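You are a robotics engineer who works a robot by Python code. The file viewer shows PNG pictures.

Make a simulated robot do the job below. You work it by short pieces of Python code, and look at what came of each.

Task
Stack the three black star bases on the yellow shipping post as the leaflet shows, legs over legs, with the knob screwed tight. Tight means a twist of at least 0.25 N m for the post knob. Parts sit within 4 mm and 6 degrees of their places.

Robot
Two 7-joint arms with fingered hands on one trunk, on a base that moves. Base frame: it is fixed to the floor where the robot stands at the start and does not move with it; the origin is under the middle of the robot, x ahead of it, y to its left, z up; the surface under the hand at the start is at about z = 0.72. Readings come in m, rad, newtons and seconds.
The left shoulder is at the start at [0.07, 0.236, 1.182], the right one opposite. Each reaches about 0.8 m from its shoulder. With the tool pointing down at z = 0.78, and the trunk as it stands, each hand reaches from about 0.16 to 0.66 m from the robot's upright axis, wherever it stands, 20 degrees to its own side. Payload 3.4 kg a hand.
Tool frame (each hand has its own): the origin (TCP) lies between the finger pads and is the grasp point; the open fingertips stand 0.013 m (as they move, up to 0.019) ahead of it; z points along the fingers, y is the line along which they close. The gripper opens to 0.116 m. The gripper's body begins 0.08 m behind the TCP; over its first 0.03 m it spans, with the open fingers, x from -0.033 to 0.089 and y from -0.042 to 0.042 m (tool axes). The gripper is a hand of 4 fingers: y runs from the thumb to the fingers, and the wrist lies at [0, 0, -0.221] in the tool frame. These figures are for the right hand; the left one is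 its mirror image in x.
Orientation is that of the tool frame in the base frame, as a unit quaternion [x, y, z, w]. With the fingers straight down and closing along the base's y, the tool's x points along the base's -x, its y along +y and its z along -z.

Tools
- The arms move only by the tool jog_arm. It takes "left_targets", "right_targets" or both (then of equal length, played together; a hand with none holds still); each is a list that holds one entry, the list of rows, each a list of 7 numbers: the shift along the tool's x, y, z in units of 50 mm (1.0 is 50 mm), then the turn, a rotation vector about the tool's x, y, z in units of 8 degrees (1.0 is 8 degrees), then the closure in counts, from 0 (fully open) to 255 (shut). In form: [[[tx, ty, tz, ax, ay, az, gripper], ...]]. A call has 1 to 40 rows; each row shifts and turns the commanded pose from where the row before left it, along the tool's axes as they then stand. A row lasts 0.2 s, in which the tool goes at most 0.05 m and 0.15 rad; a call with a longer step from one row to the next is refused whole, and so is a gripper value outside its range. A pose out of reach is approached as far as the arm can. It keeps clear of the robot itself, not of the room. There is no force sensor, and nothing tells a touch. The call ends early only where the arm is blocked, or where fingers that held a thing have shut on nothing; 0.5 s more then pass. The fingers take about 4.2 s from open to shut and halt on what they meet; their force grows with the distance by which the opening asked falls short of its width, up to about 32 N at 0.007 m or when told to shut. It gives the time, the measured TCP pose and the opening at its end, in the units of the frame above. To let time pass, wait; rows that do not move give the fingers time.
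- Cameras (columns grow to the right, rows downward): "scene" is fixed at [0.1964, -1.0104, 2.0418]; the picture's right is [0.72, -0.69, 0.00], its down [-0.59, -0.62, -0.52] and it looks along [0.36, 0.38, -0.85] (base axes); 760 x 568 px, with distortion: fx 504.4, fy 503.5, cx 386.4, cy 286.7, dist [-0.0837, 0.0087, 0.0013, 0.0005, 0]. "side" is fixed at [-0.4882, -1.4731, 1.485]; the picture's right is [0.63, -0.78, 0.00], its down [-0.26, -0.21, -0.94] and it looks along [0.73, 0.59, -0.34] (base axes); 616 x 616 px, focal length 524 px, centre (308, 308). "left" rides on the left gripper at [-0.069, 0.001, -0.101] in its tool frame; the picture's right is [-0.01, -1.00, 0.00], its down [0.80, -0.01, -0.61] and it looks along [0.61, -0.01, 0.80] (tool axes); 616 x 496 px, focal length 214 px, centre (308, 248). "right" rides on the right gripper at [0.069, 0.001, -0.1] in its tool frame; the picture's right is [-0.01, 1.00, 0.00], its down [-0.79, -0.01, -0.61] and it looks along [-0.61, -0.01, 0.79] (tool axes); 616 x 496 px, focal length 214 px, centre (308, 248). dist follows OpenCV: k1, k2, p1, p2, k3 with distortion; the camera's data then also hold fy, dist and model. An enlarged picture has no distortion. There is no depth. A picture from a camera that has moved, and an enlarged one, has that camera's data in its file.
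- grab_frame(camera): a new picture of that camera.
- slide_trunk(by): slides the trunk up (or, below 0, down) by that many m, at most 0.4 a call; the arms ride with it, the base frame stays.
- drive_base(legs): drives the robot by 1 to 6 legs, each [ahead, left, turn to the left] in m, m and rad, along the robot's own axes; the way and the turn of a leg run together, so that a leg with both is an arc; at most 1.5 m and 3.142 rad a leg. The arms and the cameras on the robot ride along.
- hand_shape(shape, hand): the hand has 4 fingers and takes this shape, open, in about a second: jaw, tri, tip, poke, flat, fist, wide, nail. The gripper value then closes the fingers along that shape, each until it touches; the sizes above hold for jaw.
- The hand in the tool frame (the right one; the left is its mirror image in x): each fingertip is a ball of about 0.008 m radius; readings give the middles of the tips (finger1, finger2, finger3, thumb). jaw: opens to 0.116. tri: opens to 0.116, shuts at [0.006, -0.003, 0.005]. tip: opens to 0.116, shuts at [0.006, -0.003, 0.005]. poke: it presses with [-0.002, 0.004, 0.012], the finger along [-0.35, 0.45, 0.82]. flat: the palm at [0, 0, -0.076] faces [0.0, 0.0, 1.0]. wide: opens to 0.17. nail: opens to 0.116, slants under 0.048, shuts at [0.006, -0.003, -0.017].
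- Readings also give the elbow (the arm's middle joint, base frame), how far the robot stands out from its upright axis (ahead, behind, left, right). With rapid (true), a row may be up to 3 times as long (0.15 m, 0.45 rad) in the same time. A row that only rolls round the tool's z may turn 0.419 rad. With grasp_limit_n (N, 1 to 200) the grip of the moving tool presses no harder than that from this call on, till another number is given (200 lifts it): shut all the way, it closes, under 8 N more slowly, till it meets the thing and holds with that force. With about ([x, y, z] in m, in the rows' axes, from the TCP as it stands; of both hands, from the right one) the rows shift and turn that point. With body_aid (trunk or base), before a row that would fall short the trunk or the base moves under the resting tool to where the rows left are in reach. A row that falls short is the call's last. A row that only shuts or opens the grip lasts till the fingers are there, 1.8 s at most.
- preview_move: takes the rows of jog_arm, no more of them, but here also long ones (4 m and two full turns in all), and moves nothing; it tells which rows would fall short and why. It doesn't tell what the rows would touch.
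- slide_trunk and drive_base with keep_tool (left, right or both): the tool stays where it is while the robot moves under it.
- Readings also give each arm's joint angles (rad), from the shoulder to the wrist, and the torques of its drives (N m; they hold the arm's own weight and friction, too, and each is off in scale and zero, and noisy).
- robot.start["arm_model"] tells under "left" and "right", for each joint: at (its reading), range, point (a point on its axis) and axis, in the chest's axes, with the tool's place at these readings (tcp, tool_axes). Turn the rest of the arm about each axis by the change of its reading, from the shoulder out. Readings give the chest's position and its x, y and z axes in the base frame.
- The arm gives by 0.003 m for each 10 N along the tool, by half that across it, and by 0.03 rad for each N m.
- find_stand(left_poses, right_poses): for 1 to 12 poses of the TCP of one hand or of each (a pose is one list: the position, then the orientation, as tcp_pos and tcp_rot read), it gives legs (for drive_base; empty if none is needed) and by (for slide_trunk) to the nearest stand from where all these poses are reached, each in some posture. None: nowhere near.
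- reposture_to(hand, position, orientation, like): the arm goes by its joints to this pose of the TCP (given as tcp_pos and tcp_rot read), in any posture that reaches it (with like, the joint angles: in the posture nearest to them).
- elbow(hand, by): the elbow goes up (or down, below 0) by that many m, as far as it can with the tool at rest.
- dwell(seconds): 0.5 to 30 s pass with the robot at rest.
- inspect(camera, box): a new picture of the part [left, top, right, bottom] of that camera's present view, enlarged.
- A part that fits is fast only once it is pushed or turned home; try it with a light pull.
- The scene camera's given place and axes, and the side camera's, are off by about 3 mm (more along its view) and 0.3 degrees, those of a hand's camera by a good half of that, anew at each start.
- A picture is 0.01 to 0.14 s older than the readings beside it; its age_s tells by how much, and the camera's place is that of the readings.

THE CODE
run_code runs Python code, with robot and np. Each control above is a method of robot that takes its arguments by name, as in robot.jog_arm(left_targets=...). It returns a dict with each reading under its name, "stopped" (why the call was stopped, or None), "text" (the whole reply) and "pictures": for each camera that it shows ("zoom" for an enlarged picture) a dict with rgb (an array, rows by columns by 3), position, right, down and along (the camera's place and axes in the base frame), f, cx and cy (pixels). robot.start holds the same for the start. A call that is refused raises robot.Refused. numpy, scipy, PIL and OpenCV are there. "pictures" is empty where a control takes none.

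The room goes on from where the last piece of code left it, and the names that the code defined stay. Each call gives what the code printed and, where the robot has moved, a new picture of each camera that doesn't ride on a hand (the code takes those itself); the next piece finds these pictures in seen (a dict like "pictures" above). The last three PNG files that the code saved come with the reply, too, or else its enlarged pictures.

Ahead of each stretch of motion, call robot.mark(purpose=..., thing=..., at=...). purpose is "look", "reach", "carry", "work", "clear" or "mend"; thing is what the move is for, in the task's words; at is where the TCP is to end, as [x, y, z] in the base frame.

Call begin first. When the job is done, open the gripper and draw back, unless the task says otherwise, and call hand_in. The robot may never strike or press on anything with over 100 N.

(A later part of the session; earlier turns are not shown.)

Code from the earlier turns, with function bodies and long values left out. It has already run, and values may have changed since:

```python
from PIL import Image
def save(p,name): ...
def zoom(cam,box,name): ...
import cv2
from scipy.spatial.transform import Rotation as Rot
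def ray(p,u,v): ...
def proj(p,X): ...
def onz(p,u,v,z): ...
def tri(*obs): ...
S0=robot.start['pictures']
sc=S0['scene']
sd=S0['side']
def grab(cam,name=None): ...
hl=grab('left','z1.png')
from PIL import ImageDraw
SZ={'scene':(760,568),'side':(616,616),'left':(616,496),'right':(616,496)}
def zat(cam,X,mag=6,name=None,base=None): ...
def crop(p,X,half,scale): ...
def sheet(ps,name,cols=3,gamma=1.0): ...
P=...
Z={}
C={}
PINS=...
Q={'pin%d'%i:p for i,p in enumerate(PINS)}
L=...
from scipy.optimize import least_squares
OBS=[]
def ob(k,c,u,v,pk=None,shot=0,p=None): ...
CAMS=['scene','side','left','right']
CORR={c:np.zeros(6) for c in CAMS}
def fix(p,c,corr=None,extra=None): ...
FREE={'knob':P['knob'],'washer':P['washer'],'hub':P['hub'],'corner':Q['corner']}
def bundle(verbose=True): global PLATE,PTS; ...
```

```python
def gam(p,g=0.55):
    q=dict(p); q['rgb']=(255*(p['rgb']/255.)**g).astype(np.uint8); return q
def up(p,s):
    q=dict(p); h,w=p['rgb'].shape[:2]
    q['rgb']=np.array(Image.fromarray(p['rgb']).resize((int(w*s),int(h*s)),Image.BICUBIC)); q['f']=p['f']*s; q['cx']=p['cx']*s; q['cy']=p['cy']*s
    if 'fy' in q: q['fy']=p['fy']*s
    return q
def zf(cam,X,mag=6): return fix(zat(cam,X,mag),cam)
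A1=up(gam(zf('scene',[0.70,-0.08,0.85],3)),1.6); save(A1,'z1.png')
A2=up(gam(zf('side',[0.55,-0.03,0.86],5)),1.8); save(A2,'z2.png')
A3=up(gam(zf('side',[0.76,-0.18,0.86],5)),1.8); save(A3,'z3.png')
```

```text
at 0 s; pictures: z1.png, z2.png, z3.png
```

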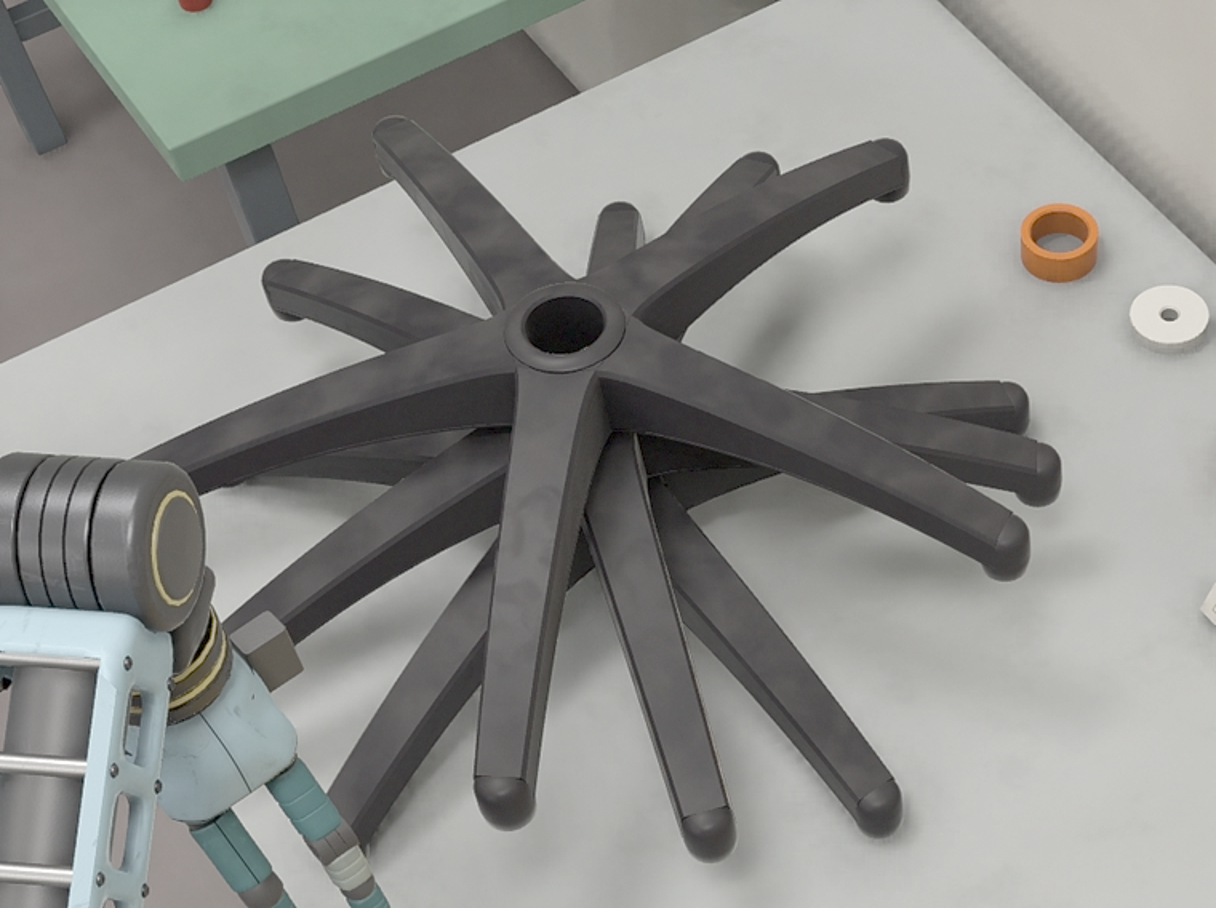

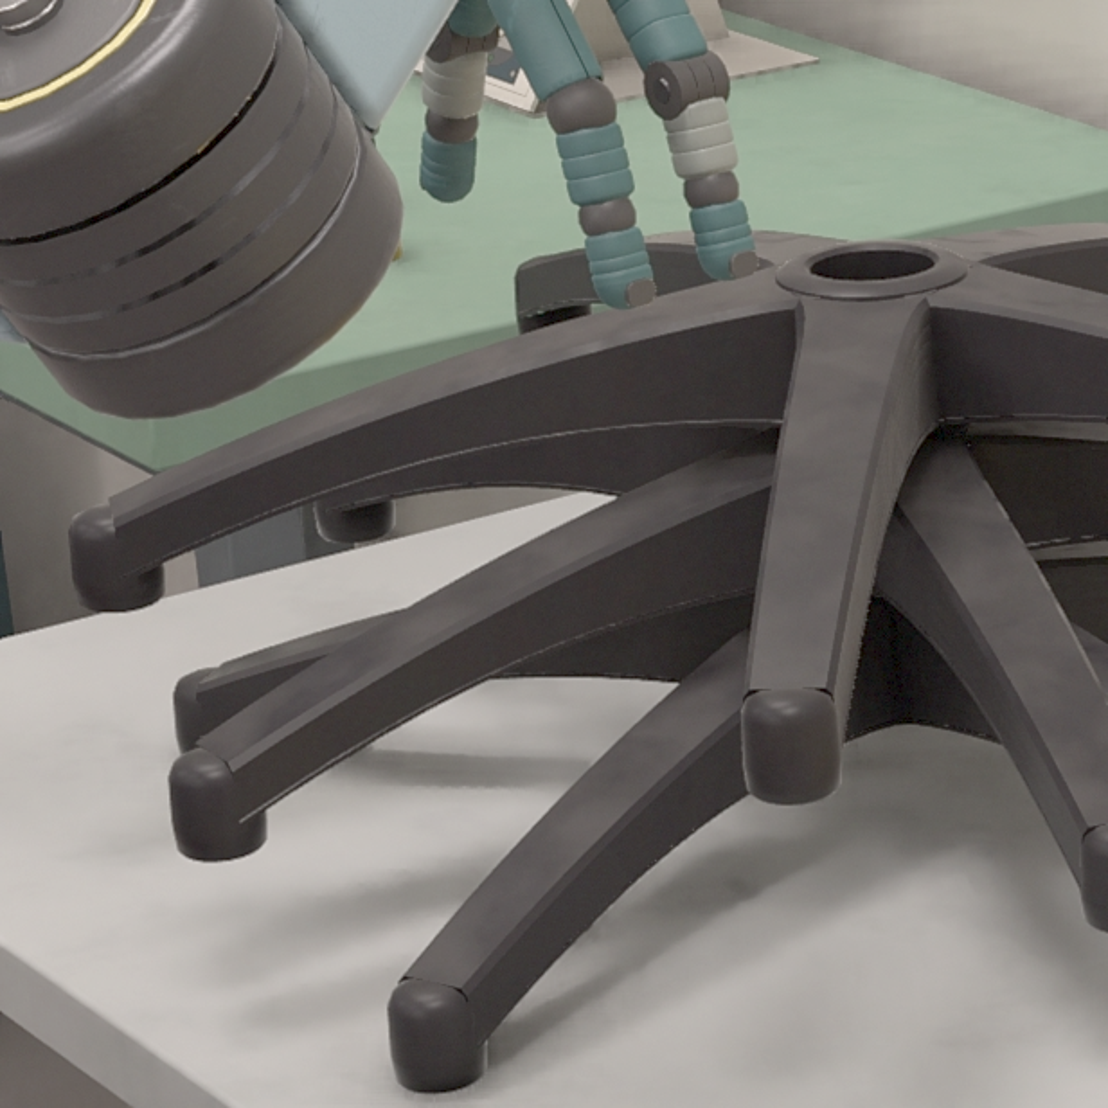

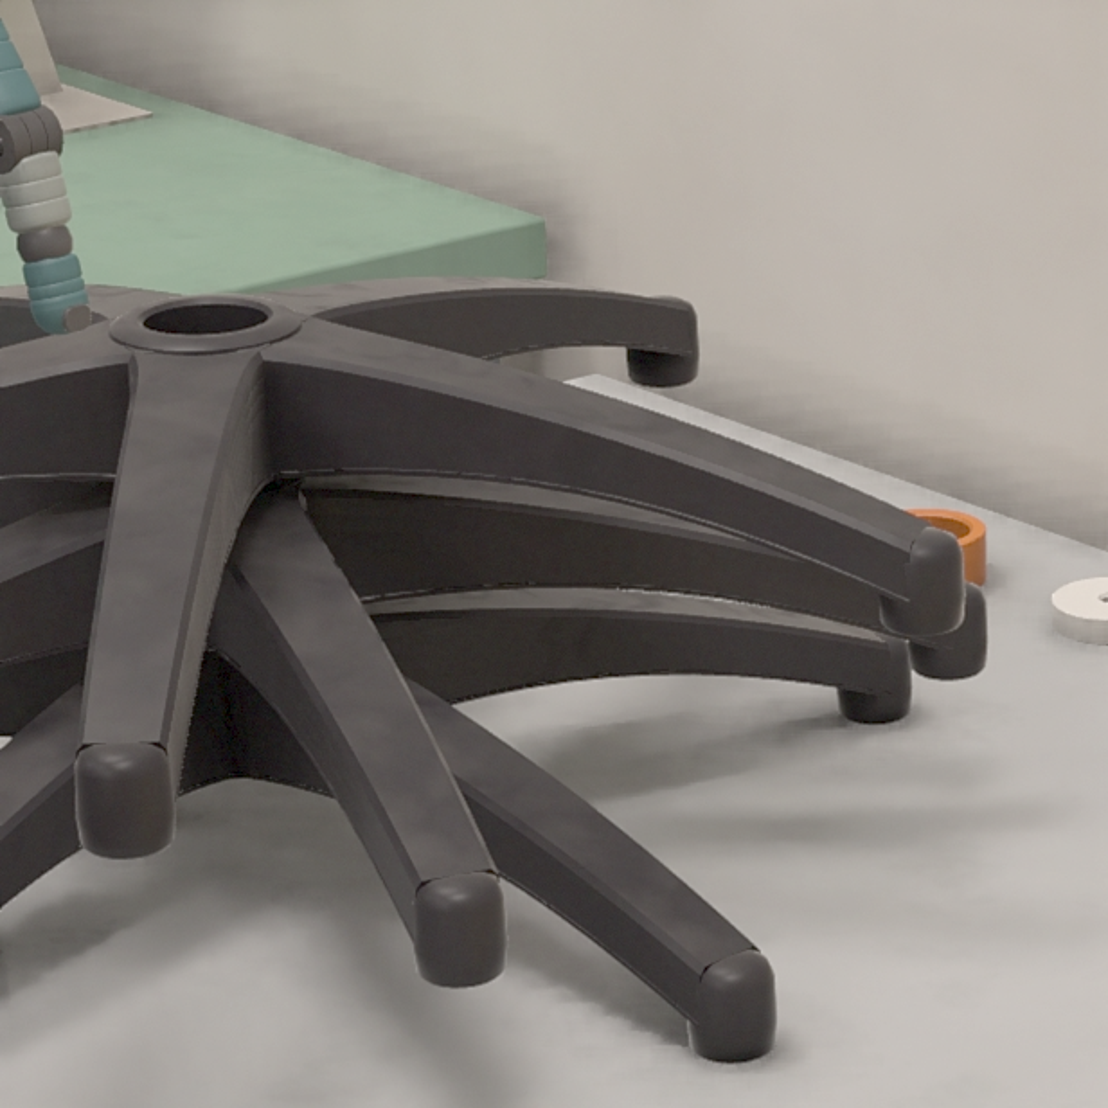

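```python
hub=PTS['hub']
def pol(X,c=None):
    c=hub if c is None else c
    d=X-c; return round(float(np.hypot(d[0],d[1])),4),round(float(np.degrees(np.arctan2(d[1],d[0]))),2),round(float(d[2]),4)
for n,o in [('1A',[(A1,502,776),(A2,790,689)]),('1B',[(A1,1001,521),(A3,922,532)]),('1C',[(A1,878,146),(A3,660,297)]),('2A',[(A1,704,811),(A3,457,875)]),('3A',[(A1,874,787),(A3,728,958)])]:
    X,e=tri(*o); print(n,X,e,pol(X))
def rect(p,O,ex,ey,nx,ny,step):
    i,j=np.meshgrid(np.arange(nx),np.arange(ny))
    X=np.array(O)+i[...,None]*step*np.array(ex)+j[...,None]*step*np.array(ey)
    uv=proj(p,X.reshape(-1,3)).reshape(ny,nx,2).astype(np.float32)-0.5
    return cv2.remap(p['rgb'],uv[...,0],uv[...,1],cv2.INTER_CUBIC)
def grid(img,every,col=(255,255,0)):
    im=img.copy()
    for k in range(0,im.shape[0],every): im[k,::3]=col
    for k in range(0,im.shape[1],every): im[::3,k]=col
    return im
a=np.radians(-137-72); er=np.array([np.cos(a),np.sin(a),0]); et=np.array([-np.sin(a),np.cos(a),0])
# near side face: half width from 0.025 at r=0.04 to 0.015 at 0.3
ex=er+et*(-0.010/0.26); 
img=rect(A2,hub+et*0.0265+[0,0,0.01],ex,[0,0,-1],1320,520,0.00025)
Image.fromarray(grid(img,40)).save('z1.png')
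a=np.radians(-137); er=np.array([np.cos(a),np.sin(a),0]); et=np.array([-np.sin(a),np.cos(a),0])
img=rect(A1,hub+et*0.05+[0,0,0.01],er+[0,0,-0.27],-et,1320,400,0.00025)
Image.fromarray(grid(img,40)).save('z2.png')
```

```text
1A [ 0.482  -0.2507  0.8827] [0.0007, 0.0007] (0.2957, -136.99, -0.0672)
1B [ 0.8268 -0.3142  0.8822] [0.0014, 0.0014] (0.2948, -64.14, -0.0676)
1C [ 0.992  -0.0114  0.8854] [0.0019, 0.0019] (0.2961, 7.29, -0.0644)
2A [ 0.5723 -0.3171  0.8213] [0.0002, 0.0002] (0.2963, -115.17, -0.1285)
3A [ 0.6837 -0.3424  0.7574] [0.0001, 0.0001] (0.2937, -92.84, -0.1924)
at 0 s; pictures: z1.png, z2.png
```

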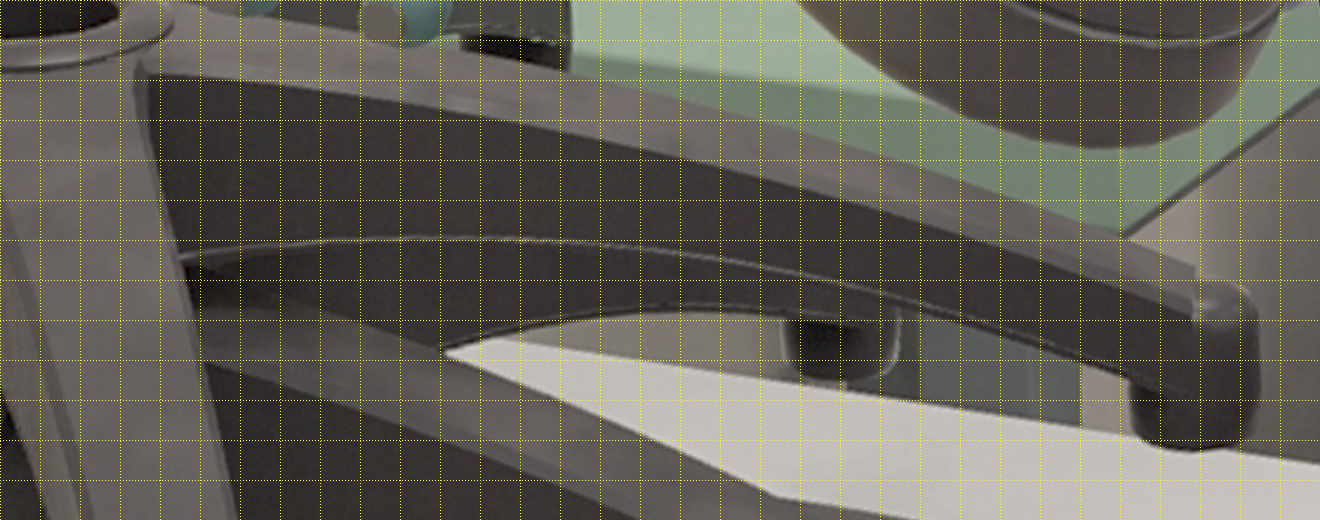

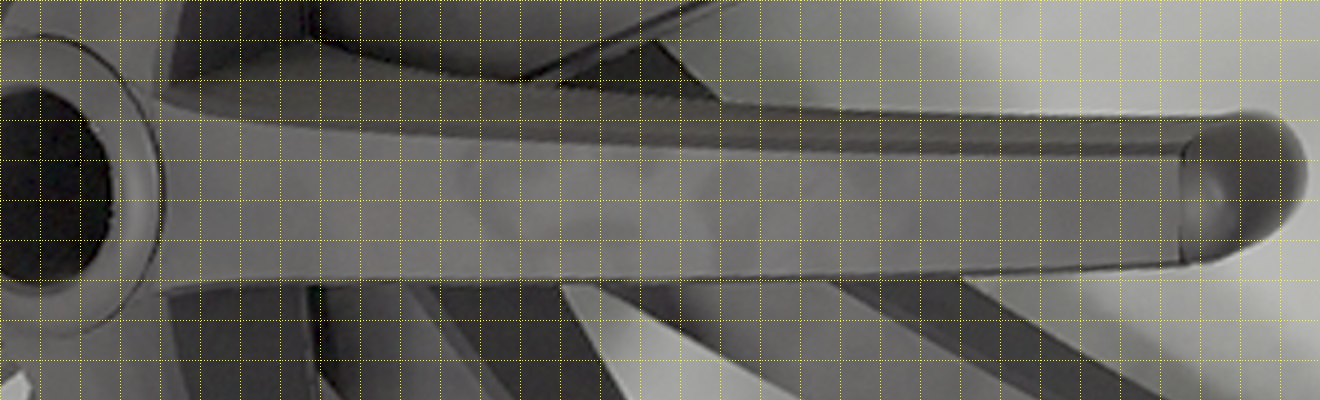

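```python
TH=np.radians(-8.0); U=np.array([np.cos(TH),np.sin(TH),0]); V=np.array([-np.sin(TH),np.cos(TH),0]); ZZ=np.array([0,0,1.])
def uv(X): return np.array([X@U,X@V,X[2]])
def xy(u,v,z=0): return u*U+v*V+z*ZZ
scf=fix(sc,'scene'); sdf=fix(sd,'side')
print('leg foot',uv(onz(sdf,118,480,0)))
for n,w in [('c1',(153,192)),('c2',(353,98)),('c3',(679,411)),('edge',(391,567)),('leaf bl',(420,235)),('leaf br',(510,329)),('leaf back',(554,294))]: print(n,uv(onz(scf,*w,0.722)))
print('c4',uv(onz(sdf,420,573,0.722)))
print('leaf tl',uv(tri((scf,466,158),(sdf,353,261))[0]))
for k in ('washer','knob','hub','post'): print(k,uv(PTS[k]))
for w in [(333,200),(431,180),(380,153),(356,217),(398,217)]: print('base',onz(hl,*w,0.22))
print('ring1',tri((fix(C['ring1','scene'],'scene'),200,195),(A3,941,522)))
a=up(gam(zf('side',[0.0,-0.05,0.7],1.5),0.7),1.5); save(a,'z1.png')
b=up(gam(zf('scene',[0.0,-0.05,0.8],2),0.7),1.5); save(b,'z2.png')
```

```text
leg foot [0.4068 0.4355 0.    ]
c1 [0.3575 0.4697 0.722 ]
c2 [1.2077 0.4724 0.722 ]
c3 [ 1.2221 -1.1168  0.722 ]
edge [ 0.365 -0.955  0.722]
leaf bl [ 1.0048 -0.2307  0.722 ]
leaf br [ 1.0108 -0.6551  0.722 ]
leaf back [ 1.2029 -0.6463  0.722 ]
c4 [ 0.3604 -1.132   0.722 ]
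leaf tl [ 1.1546 -0.2311  0.9825]
washer [ 1.1459 -0.0072  0.7353]
knob [ 0.5613 -0.3884  0.7434]
hub [0.6983 0.0487 0.9498]
post [ 0.7243 -0.7428  1.0481]
base [0.0185 0.2198 0.22  ]
base [ 0.1232 -0.2343  0.22  ]
base [0.2408 0.0318 0.22  ]
base [-0.0769  0.0909  0.22  ]
base [-0.0753 -0.1308  0.22  ]
ring1 (array([ 1.1225, -0.0635,  0.754 ]), [0.0036, 0.0036])
at 0 s; pictures: z1.png, z2.png
```

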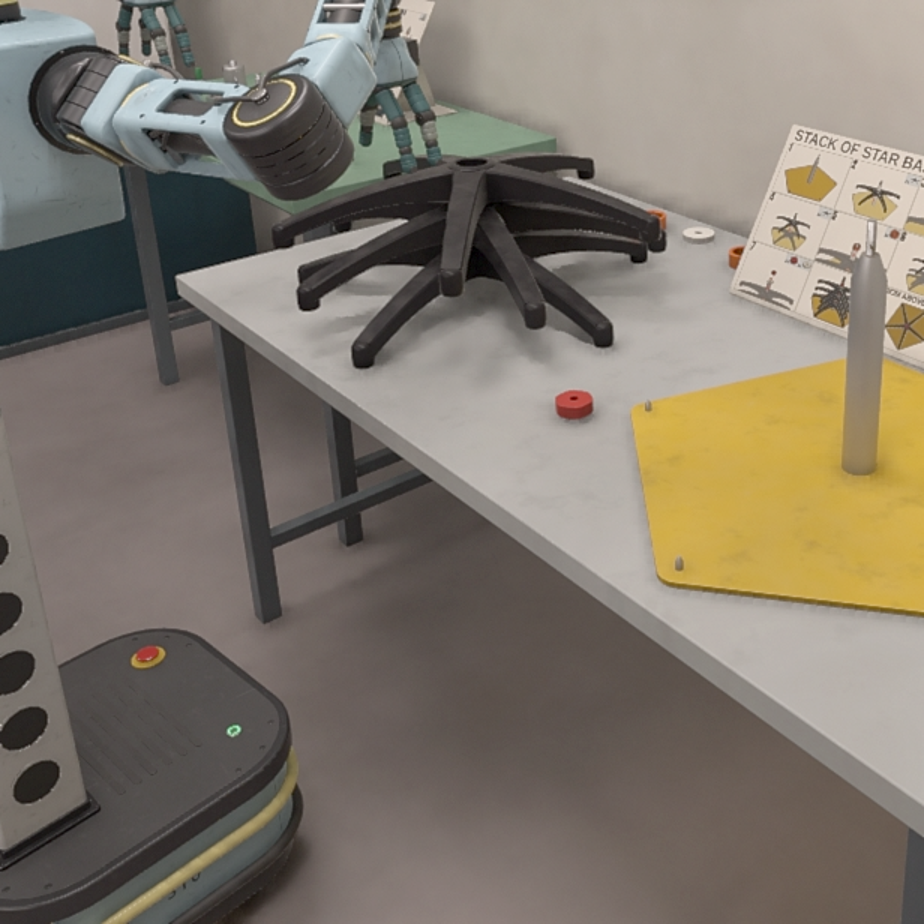

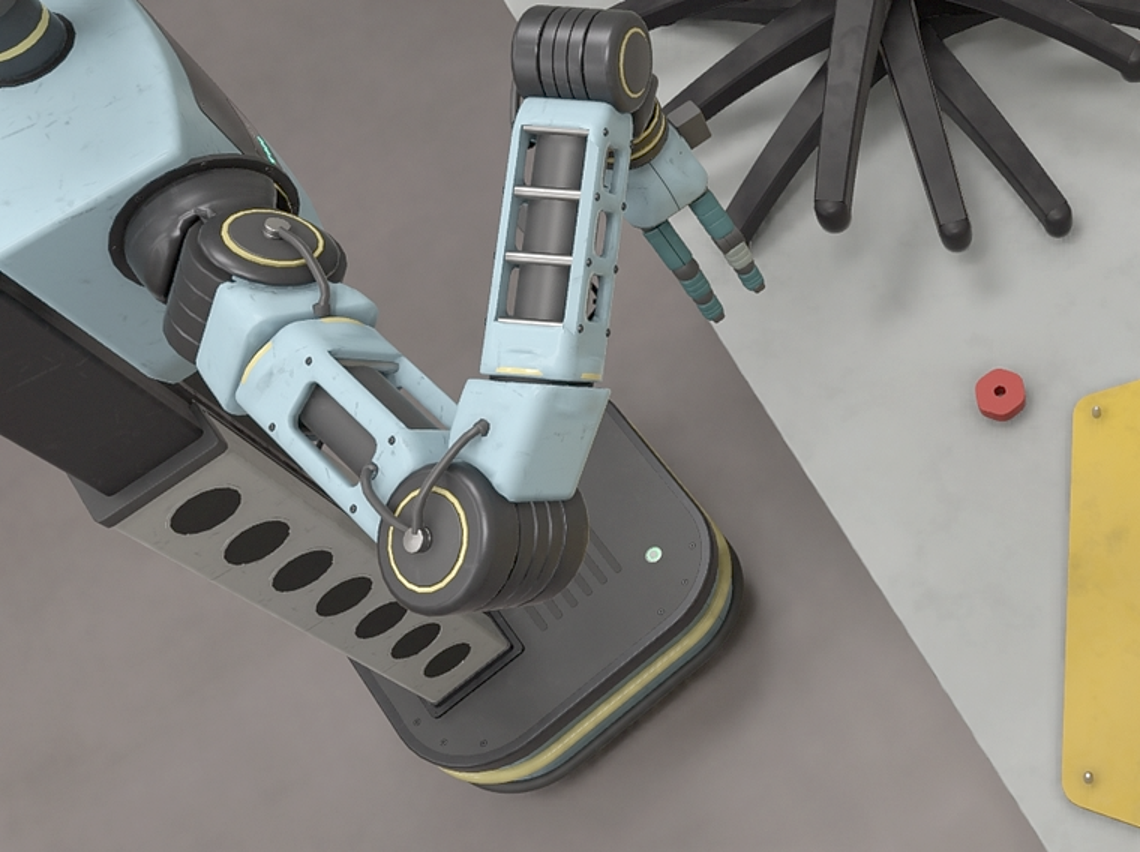

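```python
print('display',tri((b,266,150),(hl,598,405)))
o,d=ray(a,124,218)
for y in(-0.15,-0.1,-0.05): print('chest low corner',o+d*(y-o[1])/d[1])
o,d=ray(b,224,445); print('carriage',o+d*(-0.125-o[1])/d[1])
print('col foot',tri((a,98,808),(b,522,649)))
ST=dict(robot.start)
def upd(r,show=True):
    for k,v in r.items():
        if k not in('pictures',): ST[k]=v
    if show:
        print('t',r.get('t'),'stopped',r.get('stopped'),'base',ST['robot x, y, heading'],'chest',ST['chest position'])
        for h in('left','right'):
            R=Rot.from_quat(ST[h+'_tcp_rot']).as_matrix()
            print(' ',h,np.array(ST[h+'_tcp_pos']),'x',R[:,0],'z',R[:,2],'gap',ST[h+'_finger_gap'],'\n    q',np.array(ST[h+'_joint angles']),'tau',np.array(ST[h+'_joint torques']),'elb',np.array(ST[h+'_elbow']))
    return r
def pose(h): return np.array(ST[h+'_tcp_pos'],float),Rot.from_quat(ST[h+'_tcp_rot']).as_matrix()
def Rz(deg): return Rot.from_euler('z',deg,degrees=True).as_matrix()
def Rdown(xdeg):
    a=np.radians(xdeg); x=np.array([np.cos(a),np.sin(a),0]); z=-ZZ
    return np.stack([x,np.cross(z,x),z],1)
AM=robot.start['arm_model']
def fk(h,q,allpts=False):
    m=AM[h]; R=np.eye(3); t=np.zeros(3); pts=[]; axs=[]
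    for i in range(7):
        p=np.array(m['point'][i]); ax=np.array(m['axis'][i]); ax=ax/np.linalg.norm(ax)
        pts.append(R@p+t); axs.append(R@ax)
        Ri=Rot.from_rotvec(ax*(q[i]-m['at'][i])).as_matrix()
        t=t+R@(p-Ri@p); R=R@Ri
    P_=R@np.array(m['tcp'])+t; R_=R@np.array(m['tool_axes']).T
    return (P_,R_,np.array(pts),np.array(axs)) if allpts else (P_,R_)
def ik(h,p,R,q0,w=0.002):
    rg=np.array(AM[h]['range']); q0=np.clip(q0,rg[:,0]+0.031,rg[:,1]-0.031)
    def f(q):
        P_,R_=fk(h,q); return np.concatenate([P_-p,0.3*Rot.from_matrix(R_@R.T).as_rotvec(),w*(q-q0)])
    s=least_squares(f,q0,bounds=(rg[:,0]+0.03,rg[:,1]-0.03)); return s.x,float(np.linalg.norm(s.fun[:6]))
for D in(0.54,0.57):
  for z in(-0.385,-0.265,-0.08):
    for rot in(-21,0,22):
        out=[]
        for h,s in(('left',1),('right',-1)):
            ang=s*108+rot; p=np.array([D,0,z])+Rz(ang)@[0.12,0,0]
            q0=np.array(ST[h+'_joint angles']); q0[6]=1.0
            q,e=ik(h,p,Rdown(ang+(180 if h=='left' else 0)),q0)
            out+=[np.round(q,2),round(e,4),np.round(fk(h,q,True)[2][3],2)]
        print(D,z,rot,*out)
```

```text
display (array([ 0.1272, -0.0543,  1.1125]), [0.0003, 0.0003])
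chest low corner [ 0.0954 -0.15    1.0387]
chest low corner [ 0.1174 -0.1     1.0218]
chest low corner [ 0.1395 -0.05    1.0049]
carriage [-0.0504 -0.125   0.9251]
col foot (array([-0.05  , -0.1122,  0.2508]), [0.0007, 0.0007])
0.54 -0.385 -21 [ 1.4   0.35 -1.85  1.13 -1.58  1.2   0.75] 0.0 [ 0.33  0.3  -0.05] [ 0.81  0.42 -1.09  1.55 -2.25  1.65  1.62] 0.0 [ 0.27 -0.32 -0.17]
0.54 -0.385 0 [ 1.41  0.45 -1.86  1.39 -1.65  1.19  1.29] 0.0 [ 0.32  0.33 -0.05] [ 0.9   0.41 -1.11  1.39 -2.19  1.59  1.14] 0.0 [ 0.28 -0.32 -0.15]
0.54 -0.385 22 [ 1.39  0.47 -1.85  1.56 -1.73  1.21  1.84] 0.0 [ 0.32  0.34 -0.05] [ 1.01  0.32 -1.16  1.11 -2.14  1.52  0.63] 0.0001 [ 0.3  -0.3  -0.13]
0.54 -0.265 -21 [ 1.61  0.44 -1.78  1.3  -1.48  1.4   0.8 ] 0.0 [0.33 0.33 0.01] [ 1.01  0.45 -1.02  1.7  -2.05  1.88  1.72] 0.0 [ 0.29 -0.33 -0.12]
0.54 -0.265 0 [ 1.64  0.53 -1.79  1.54 -1.51  1.38  1.32] 0.0 [0.32 0.35 0.01] [ 1.08  0.45 -1.04  1.55 -2.03  1.83  1.23] 0.0 [ 0.3  -0.33 -0.11]
0.54 -0.265 22 [ 1.65  0.54 -1.8   1.71 -1.53  1.38  1.85] 0.0 [0.32 0.35 0.01] [ 1.17  0.38 -1.09  1.29 -2.02  1.76  0.71] 0.0001 [ 0.32 -0.31 -0.09]
0.54 -0.08 -21 [ 1.91  0.39 -1.66  1.18 -1.3   1.73  0.74] 0.0 [0.32 0.31 0.09] [ 1.6   0.47 -1.18  1.6  -1.53  1.98  1.83] 0.0001 [ 0.32 -0.34  0.02]
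0.54 -0.08 0 [ 1.95  0.49 -1.67  1.43 -1.25  1.7   1.26] 0.0 [0.3  0.34 0.09] [ 1.61  0.45 -1.18  1.43 -1.59  1.98  1.3 ] 0.0001 [ 0.33 -0.33  0.02]
0.54 -0.08 22 [ 2.01  0.51 -1.69  1.6  -1.19  1.66  1.78] 0.0 [0.3  0.35 0.1 ] [ 1.62  0.34 -1.16  1.16 -1.7   1.98  0.74] 0.0001 [ 0.33 -0.3   0.02]
0.57 -0.385 -21 [ 1.38  0.23 -1.83  0.88 -1.52  1.22  0.61] 0.0001 [ 0.33  0.27 -0.06] [ 0.87  0.36 -1.1   1.4  -2.23  1.62  1.54] 0.0 [ 0.28 -0.31 -0.16]
0.57 -0.385 0 [ 1.4   0.37 -1.85  1.21 -1.6   1.2   1.18] 0.0 [ 0.33  0.31 -0.05] [ 0.96  0.34 -1.12  1.21 -2.17  1.55  1.06] 0.0001 [ 0.29 -0.3  -0.14]
0.57 -0.385 22 [ 1.4   0.41 -1.85  1.41 -1.67  1.2   1.73] 0.0 [ 0.32  0.32 -0.05] [ 1.08  0.2  -1.17  0.86 -2.12  1.47  0.52] 0.0001 [ 0.31 -0.27 -0.12]
0.57 -0.265 -21 [ 1.6   0.34 -1.77  1.09 -1.46  1.41  0.69] 0.0001 [0.34 0.3  0.  ] [ 1.06  0.4  -1.03  1.56 -2.06  1.85  1.64] 0.0 [ 0.3  -0.32 -0.11]
0.57 -0.265 0 [ 1.62  0.46 -1.79  1.38 -1.48  1.39  1.22] 0.0 [0.33 0.33 0.01] [ 1.13  0.39 -1.06  1.38 -2.04  1.79  1.14] 0.0001 [ 0.31 -0.32 -0.1 ]
0.57 -0.265 22 [ 1.64  0.48 -1.79  1.56 -1.51  1.38  1.76] 0.0 [0.32 0.34 0.01] [ 1.24  0.29 -1.11  1.08 -2.03  1.72  0.61] 0.0001 [ 0.33 -0.29 -0.08]
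0.57 -0.08 -21 [ 1.89  0.28 -1.67  0.94 -1.31  1.74  0.62] 0.0001 [0.33 0.28 0.08] [ 1.61  0.41 -1.18  1.44 -1.58  1.98  1.72] 0.0001 [ 0.33 -0.32  0.02]
0.57 -0.08 0 [ 1.93  0.41 -1.68  1.26 -1.27  1.71  1.16] 0.0 [0.31 0.32 0.09] [ 1.62  0.37 -1.17  1.26 -1.66  1.98  1.19] 0.0001 [ 0.33 -0.31  0.02]
0.57 -0.08 22 [ 1.98  0.45 -1.69  1.45 -1.21  1.67  1.69] 0.0 [0.31 0.33 0.1 ] [ 1.62  0.22 -1.11  0.93 -1.82  1.98  0.59] 0.0001 [ 0.34 -0.27  0.03]
at 0 s; pictures: none, as the robot has not moved
```

```python
def G(w): return float(np.clip(255*(1-w/0.116),0,255))
GR={'left':0.,'right':0.}
def basepose():
    c=np.array(ST['chest position']); ax=np.array(ST['chest axes'][0]); b=np.array(ST['robot x, y, heading'])
    th=np.arctan2(ax[1],ax[0])
    return np.array([c[0]-0.003*np.cos(th),c[1]-0.003*np.sin(th),th])
def leg(a,b):
    th=b[2]-a[2]; c,s=np.cos(a[2]),np.sin(a[2])
    d=np.array([[c,s],[-s,c]])@(np.array(b[:2])-a[:2])
    Vm=np.eye(2) if abs(th)<1e-6 else np.array([[np.sin(th),-(1-np.cos(th))],[1-np.cos(th),np.sin(th)]])/th
    w=np.linalg.solve(Vm,d); return [float(w[0]),float(w[1]),float(th)]
def stand(u,v,deg=0):
    X=xy(u,v); return np.array([X[0],X[1],TH+np.radians(deg)])
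def drive(*stands,**kw):
    a=basepose(); L=[]
    for b in stands: L.append(leg(a,b)); a=b
    print('legs',L,'target',b)
    return upd(robot.drive_base(legs=L,**kw))
def after(h,b):
    a=basepose(); p=pose(h)[0]
    return (Rz(np.degrees(b[2]-a[2]))@(p-[a[0],a[1],0])+[b[0],b[1],0])
def mark(purpose,thing,at): robot.mark(purpose=purpose,thing=thing,at=[float(x) for x in at])
def ease(n,k=0.25):
    t=(np.arange(n)+0.5)/n; w=np.minimum(1,np.minimum(t,1-t)/k+0.15); return np.cumsum(w)/w.sum()
def bez(cp,s):
    cp=np.array(cp,float); T=np.linspace(0,1,400); pts=np.repeat(cp[None],400,0)
    while pts.shape[1]>1: pts=pts[:,:-1]*(1-T[:,None,None])+pts[:,1:]*T[:,None,None]
    pts=pts[:,0]; L=np.concatenate([[0],np.cumsum(np.linalg.norm(np.diff(pts,axis=0),axis=1))])
    if L[-1]<1e-9: return np.repeat(cp[:1],len(s),0)
    return np.stack([np.interp(np.array(s)*L[-1],L,pts[:,i]) for i in range(3)],1)
def seg(p0,R0,g0,cps,R1,g1,n,rs=(0,1),k=0.25):
    s=ease(n,k); ps=bez([p0]+list(cps),s); rv=Rot.from_matrix(R1@R0.T).as_rotvec(); out=[]
    for i in range(n):
        f=np.clip((s[i]-rs[0])/(rs[1]-rs[0]),0,1)
        out.append((ps[i],Rot.from_rotvec(rv*f).as_matrix()@R0,g0+(g1-g0)*min(1,(i+1)/(0.8*n))))
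    return out
def torows(p0,R0,tr):
    rows=[]
    for p,R,g in tr:
        d=R0.T@(p-p0); w=Rot.from_matrix(R0.T@R).as_rotvec()
        rows.append([float(x) for x in list(d/0.05)+list(w/np.radians(8))+[g]]); p0,R0=p,R
    return rows
def mx(rows):
    a=np.array(rows); return round(float(np.linalg.norm(a[:,:3],axis=1).max()*0.05),4),round(float(np.linalg.norm(a[:,3:6],axis=1).max()*np.radians(8)),3)
def run(trs,preview=False,show=True,**kw):
    args={}
    for h,tr in trs.items():
        rows=torows(*pose(h),tr); args[h+'_targets']=[rows]
        if show: print(h,len(rows),'rows max',mx(rows))
    if preview:
        r=robot.preview_move(**args); print(r['text']); return r
    r=robot.jog_arm(**args,**kw)
    for h,tr in trs.items(): GR[h]=tr[-1][2]
    return upd(r,show)
def to(h,cps,R,g,n,**kw):
    p0,R0=pose(h); return seg(p0,R0,GR[h],cps,R0 if R is None else R,GR[h] if g is None else g,n,**kw)
RG=0.125; ZG=-0.034
def grip_pose(h,c,yaw):
    # yaw: heading of the star's symmetry axis (one leg points backward)
    ang=yaw+(108 if h=='left' else -108)
    return np.array(c)+Rz(ang)@[RG,0,0]+[0,0,ZG], Rdown(ang+(180 if h=='left' else 0))
D=0.53
mark('reach','top star base',grip_pose('right',hub,-28.6)[0])
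r=drive(stand(0.6983-D,0.04))
print(r['text'])
```

```text
legs [[0.1706563439857417, 0.029076993344992783, -0.13962634015954636]] target [ 0.1722  0.0162 -0.1396]
t 2.0 stopped None base [0.1718, 0.018, -0.144] chest [0.1743, 0.0164, 1.1823]
  left [0.6283 0.3032 1.1139] x [-0.9893  0.1457  0.002 ] z [-0.002   0.0001 -1.    ] gap 0.1159 
    q [ 2.117  1.3   -1.703  1.881 -1.302  1.901 -0.951] tau [ 8.47 -3.81  7.44 -0.34  0.08 -0.05  0.02] elb [0.4006 0.4793 1.2306]
  right [ 0.4399 -0.3751  1.1046] x [-0.989   0.1476  0.0058] z [-0.0061 -0.0016 -1.    ] gap 0.1161 
    q [ 0.833  1.559 -0.304  2.218 -1.237  1.991  2.295] tau [ 5.23  4.83  3.85 -0.72  0.05 -0.03 -0.02] elb [ 0.1919 -0.5003  1.1944]
t: 2.0
left_tcp_pos: [0.6283, 0.3032, 1.1139]
left_tcp_rot: [0.073, 0.997, 0.0, -0.001]
left_finger_gap: 0.1159
left_shape: jaw
left_fingertips: [[-0.0189, 0.066, 0.0043], [0.019, 0.0658, 0.0052], [0.0196, -0.0657, 0.0052], [-0.0195, -0.0661, 0.0056]]
left_joint angles: [2.117, 1.3, -1.703, 1.881, -1.302, 1.901, -0.951]
left_joint torques: [8.47, -3.81, 7.44, -0.34, 0.08, -0.05, 0.02]
left_elbow: [0.4006, 0.4793, 1.2306]
right_tcp_pos: [0.4399, -0.3751, 1.1046]
right_tcp_rot: [0.074, 0.997, -0.001, -0.003]
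right_finger_gap: 0.1161
right_shape: jaw
right_fingertips: [[0.0185, 0.065, 0.0054], [-0.0188, 0.0662, 0.0049], [-0.019, -0.0663, 0.0054], [0.0188, -0.0661, 0.005]]
right_joint angles: [0.833, 1.559, -0.304, 2.218, -1.237, 1.991, 2.295]
right_joint torques: [5.23, 4.83, 3.85, -0.72, 0.05, -0.03, -0.02]
right_elbow: [0.1919, -0.5003, 1.1944]
trunk travel left (down, up): [-0.689, 0.251]
robot x, y, heading: [0.1718, 0.018, -0.144]
stands out: [0.505, 0.263, 0.557, 0.574]
chest position: [0.1743, 0.0164, 1.1823]
chest axes: [[0.9892, -0.1467, -0.0031], [0.1467, 0.9892, 0.0], [0.0031, -0.0005, 1.0]]
at 2 s; pictures: scene, side
```

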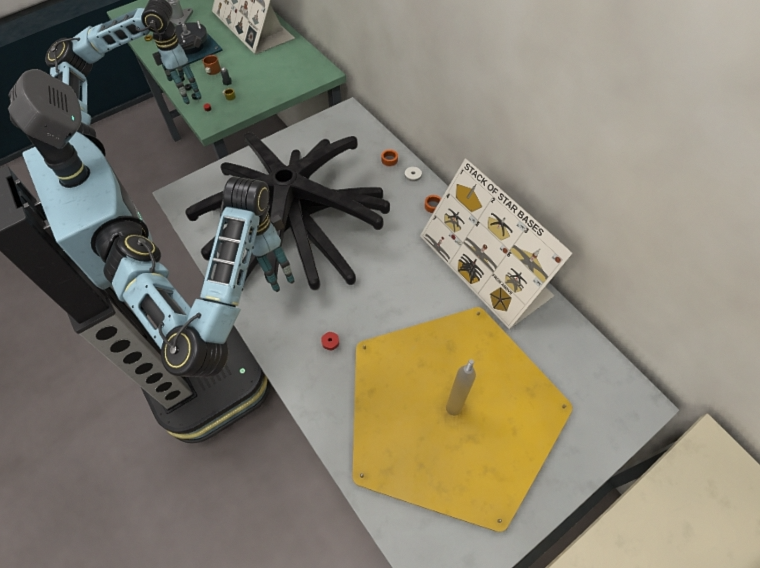

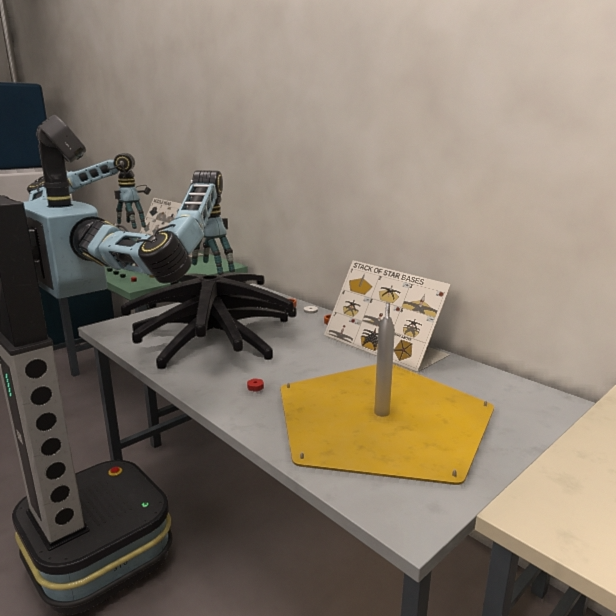

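```python
trs={}
for h in('left','right'):
    p,R=grip_pose(h,hub,-28.6); p0,_=pose(h)
    trs[h]=to(h,[p+[0,0,0.14],p+[0,0,0.05]],R,G(0.075),17)
r=run(trs,preview=True)
```

```text
left 17 rows max (0.0219, 0.11)
right 17 rows max (0.0245, 0.065)
every row is in reach
left fingertips at the last pose, as now bent (base frame): [[0.657, 0.105, 0.962], [0.65, 0.067, 0.962], [0.78, 0.043, 0.962], [0.787, 0.08, 0.962]]
right fingertips at the last pose, as now bent (base frame): [[0.546, -0.099, 0.962], [0.573, -0.073, 0.963], [0.664, -0.169, 0.963], [0.637, -0.195, 0.963]]
at 2 s; pictures: scene, side
```

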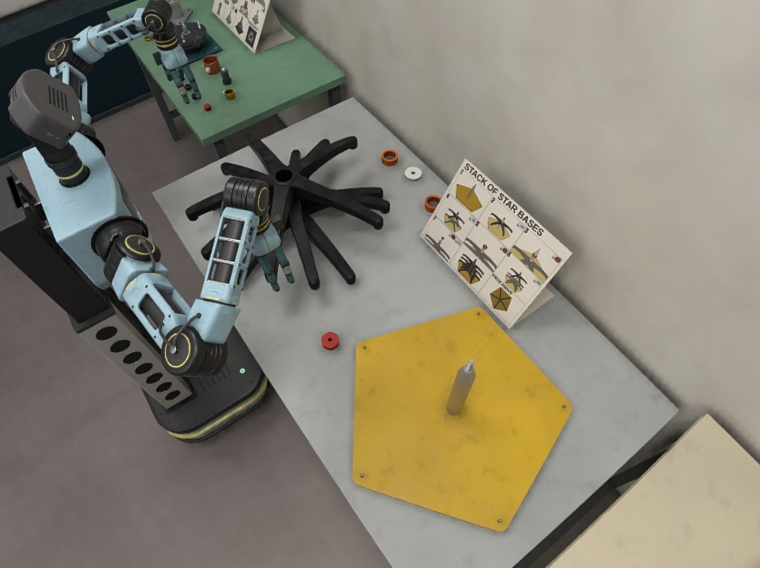

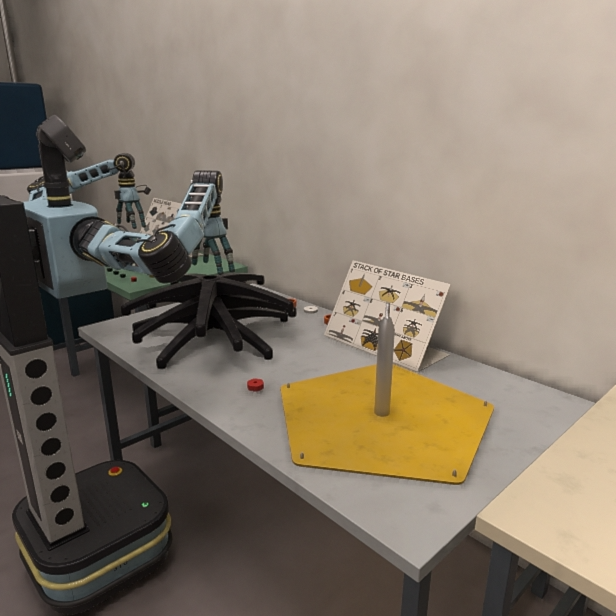

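```python
r=run(trs)
def overlay(p,lines,name=None,s=2,g=0.7):
    q=up(gam(p,g),s); im=Image.fromarray(q['rgb']); d=ImageDraw.Draw(im)
    for L in lines:
        L=np.atleast_2d(L)
        if ((L-q['position'])@q['along']).min()<0.01: continue
        w=proj(q,L)
        if len(w)==1:
            u,v=w[0]; d.line([u-6,v,u+6,v],fill=(255,0,0)); d.line([u,v-6,u,v+6],fill=(255,0,0))
        else: d.line([tuple(x) for x in w],fill=(0,255,0))
    q['rgb']=np.array(im)
    if name: save(q,name)
    return q
def circ(c,r,R=np.eye(3)):
    a=np.linspace(0,2*np.pi,49); return np.array(c)+(np.stack([r*np.cos(a),r*np.sin(a),0*a],1))@R.T
PR=np.array([0.04,0.08,0.12,0.15,0.2,0.25,0.296]); PZ=np.array([-0.005,-0.009,-0.016,-0.021,-0.034,-0.050,-0.067])
def starlines(c,yaw,R=np.eye(3)):
    L=[circ(c,0.0245,R),np.array(c)]
    for k in range(5):
        L.append(np.array(c)+np.stack([PR,0*PR,PZ],1)@(R@Rz(yaw+180+72*k)).T)
    return L
H={}
for h in('left','right'):
    H[h]=overlay(fix(grab(h),h),starlines(hub,-28.6),h+'.png')
```

```text
left 17 rows max (0.0219, 0.11)
right 17 rows max (0.0245, 0.065)
t 6.7 stopped None base [0.1718, 0.0181, -0.144] chest [0.1745, 0.0165, 1.1827]
  left [0.7185 0.0735 0.9673] x [-0.1831 -0.9831  0.0056] z [-0.0005 -0.0056 -1.    ] gap 0.0749 
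    q [ 1.805  0.531 -1.878  1.457 -1.347  1.405  0.841] tau [13.93 -0.99  7.4  -0.91  0.03 -0.04 -0.02] elb [0.5366 0.3198 1.2314]
  right [ 0.6041 -0.1338  0.9676] x [-0.7262 -0.6875 -0.0059] z [ 0.0015  0.0071 -1.    ] gap 0.0742 
    q [ 1.464  0.574 -1.424  1.798 -1.639  1.669  1.88 ] tau [12.06 -0.4   4.97  0.77  0.08  0.06  0.03] elb [ 0.4272 -0.3846  1.162 ]
at 7 s; pictures: scene, side, left.png, right.png
```

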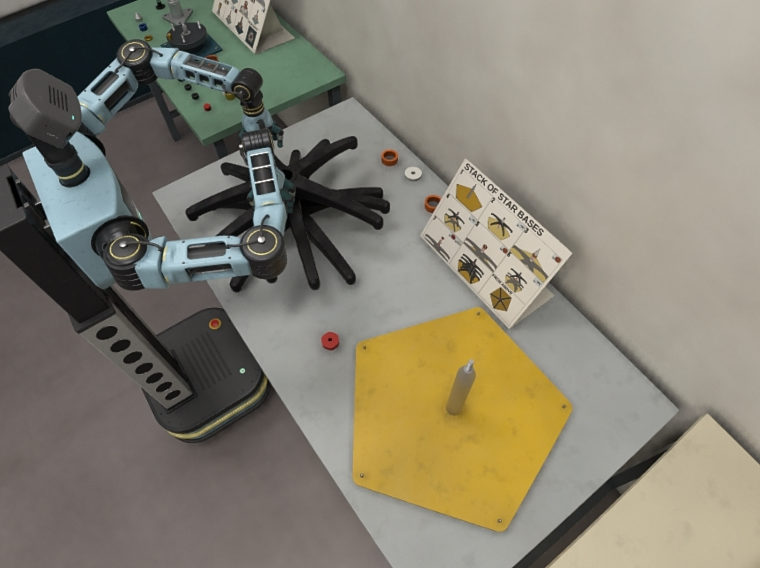

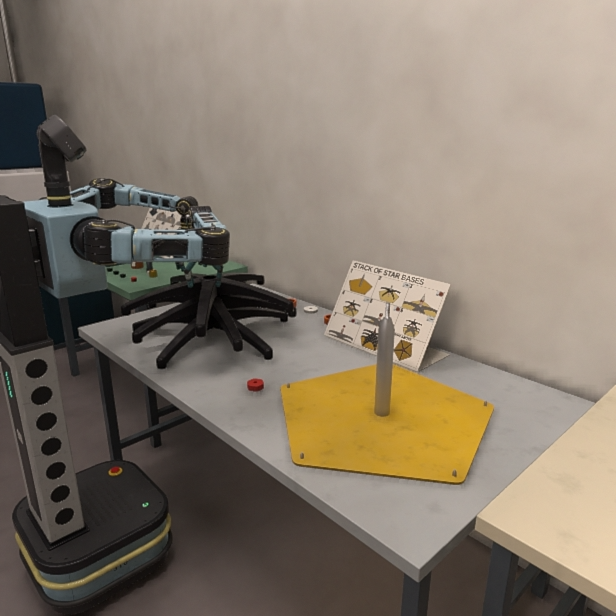

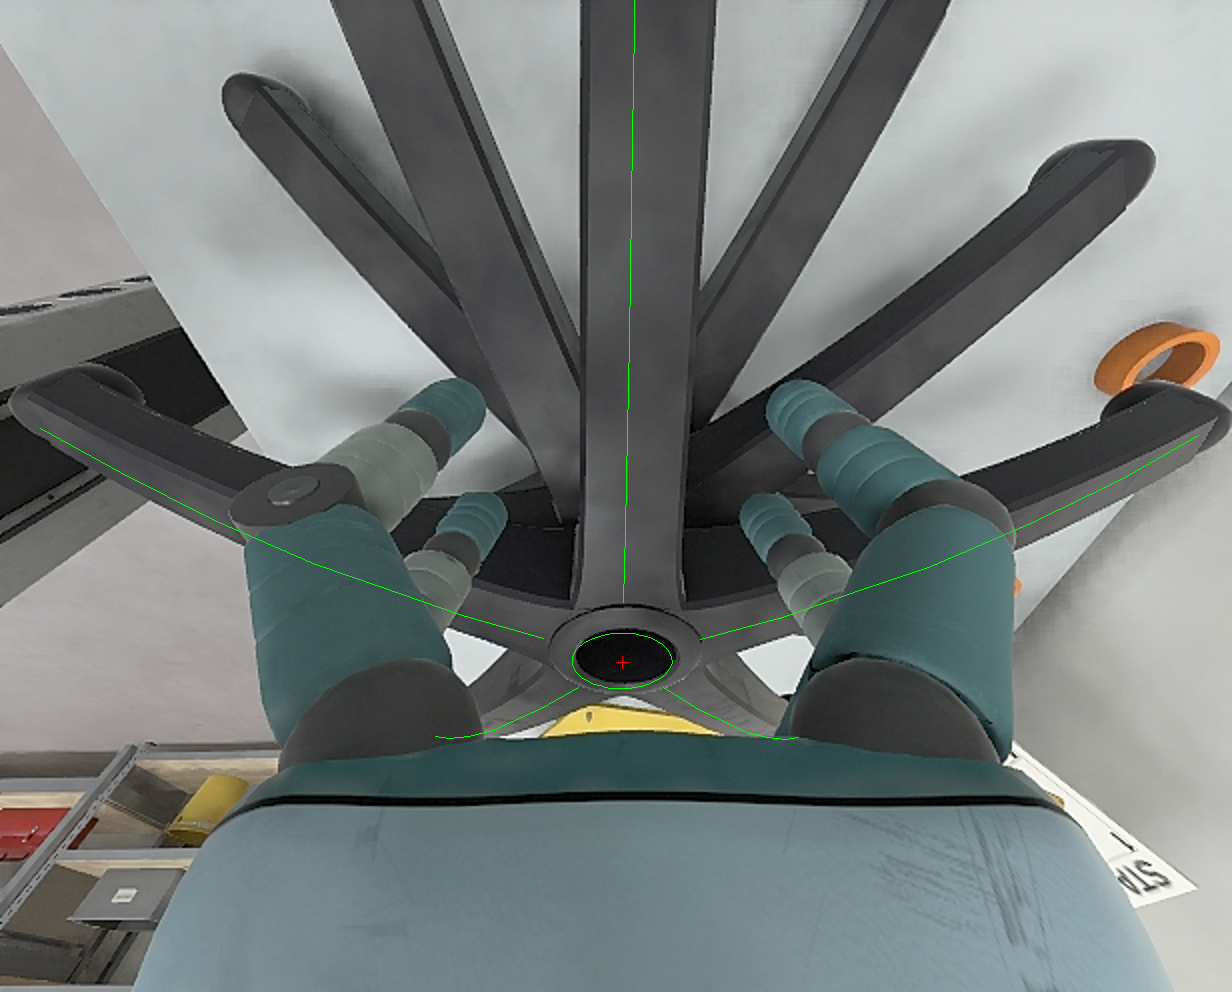

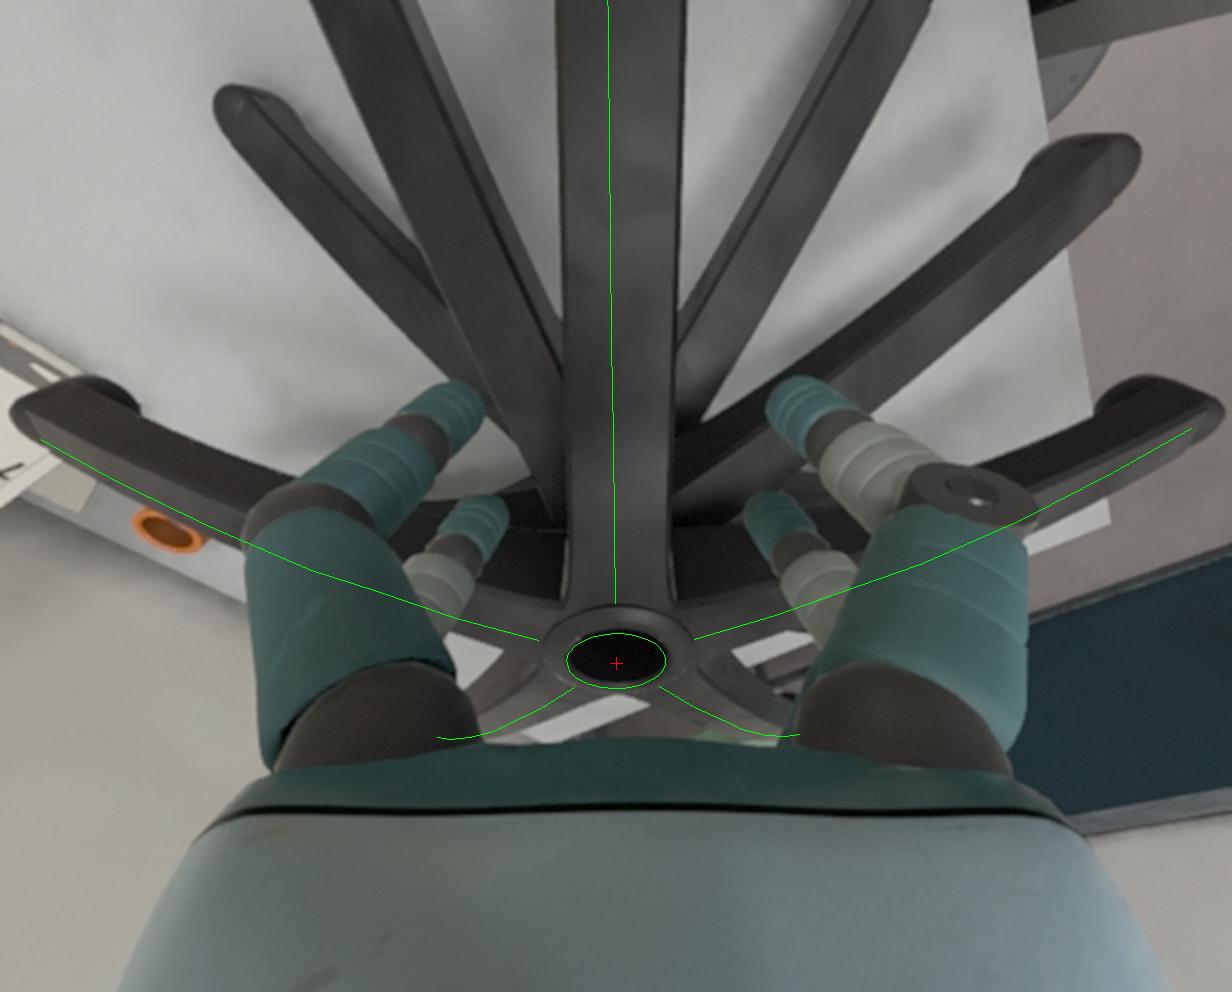

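```python
L=[('hub','left',hub),('hub','right',hub),('pin0','left',PTS['pin0']),('ring1','right',[1.128,-0.052,0.748])]
for k,c,X in L:
    Z[k,c]=zat(c,X,4 if k=='hub' else 6); C[k,c]=crop(Z[k,c],X,200,1.25)
sheet([C[k,c] for k,c,X in L],'s_h.png',cols=2,gamma=0.6)
```

```text
at 7 s; pictures: s_h.png
```

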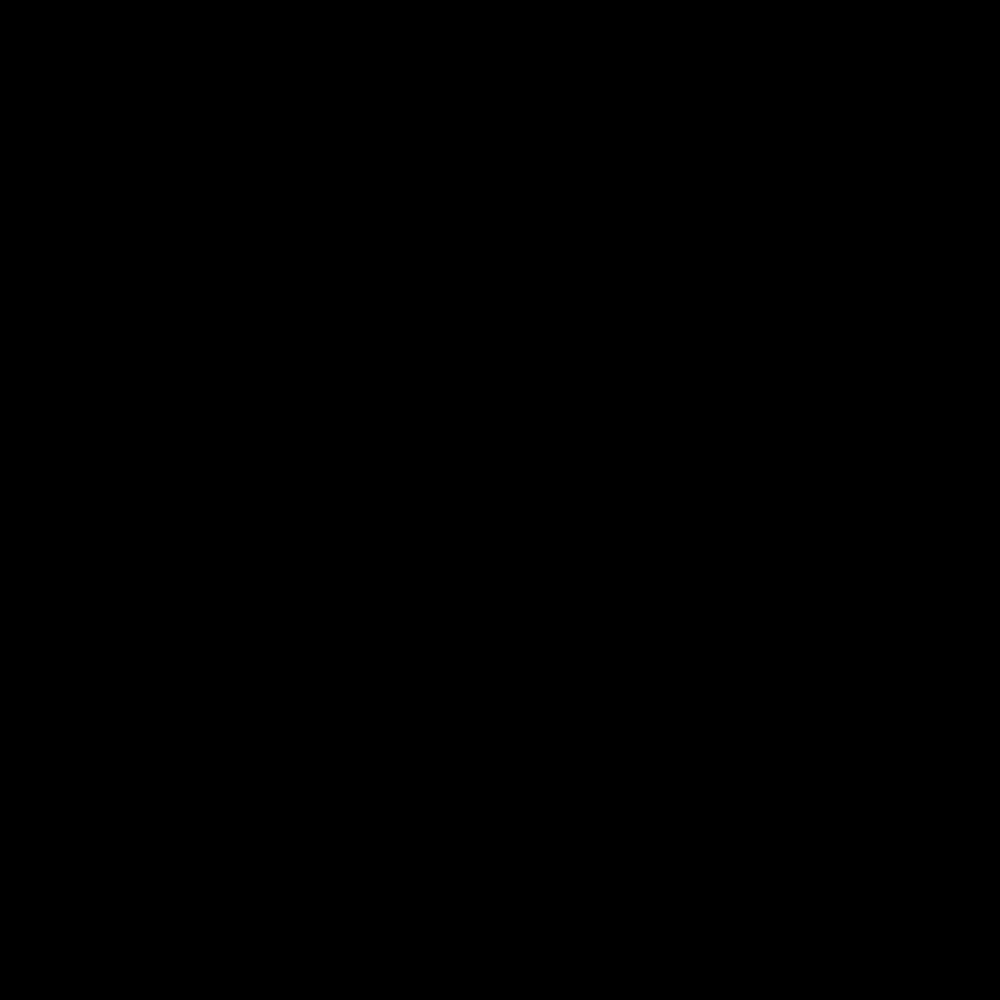

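```python
print(S0.keys())
p=Z['hub','left']; print({k:v for k,v in p.items() if k!='rgb'},p['rgb'].mean(),proj(p,hub))
g=grab('left'); print({k:v for k,v in g.items() if k!='rgb'},proj(g,hub))
```

```text
dict_keys(['scene', 'right', 'left', 'side'])
{'position': array([0.73  , 0.1421, 1.0666]), 'right': array([ 0.9843, -0.1763,  0.0013]), 'down': array([-0.1404, -0.7801,  0.6098]), 'along': array([-0.1065, -0.6004, -0.7926]), 'f': 856.2, 'cx': -616.0, 'cy': 992.0, 'age_s': 0.046} 123.59116547095378 [[-606.6792 1326.4653]]
{'position': array([0.73  , 0.1421, 1.0666]), 'right': array([ 0.9843, -0.1763,  0.0013]), 'down': array([-0.1404, -0.7801,  0.6098]), 'along': array([-0.1065, -0.6004, -0.7926]), 'f': 214.0, 'cx': 308.0, 'cy': 248.0, 'age_s': 0.046} [[310.3297 331.5968]]
at 7 s; pictures: none, as the robot has not moved
```

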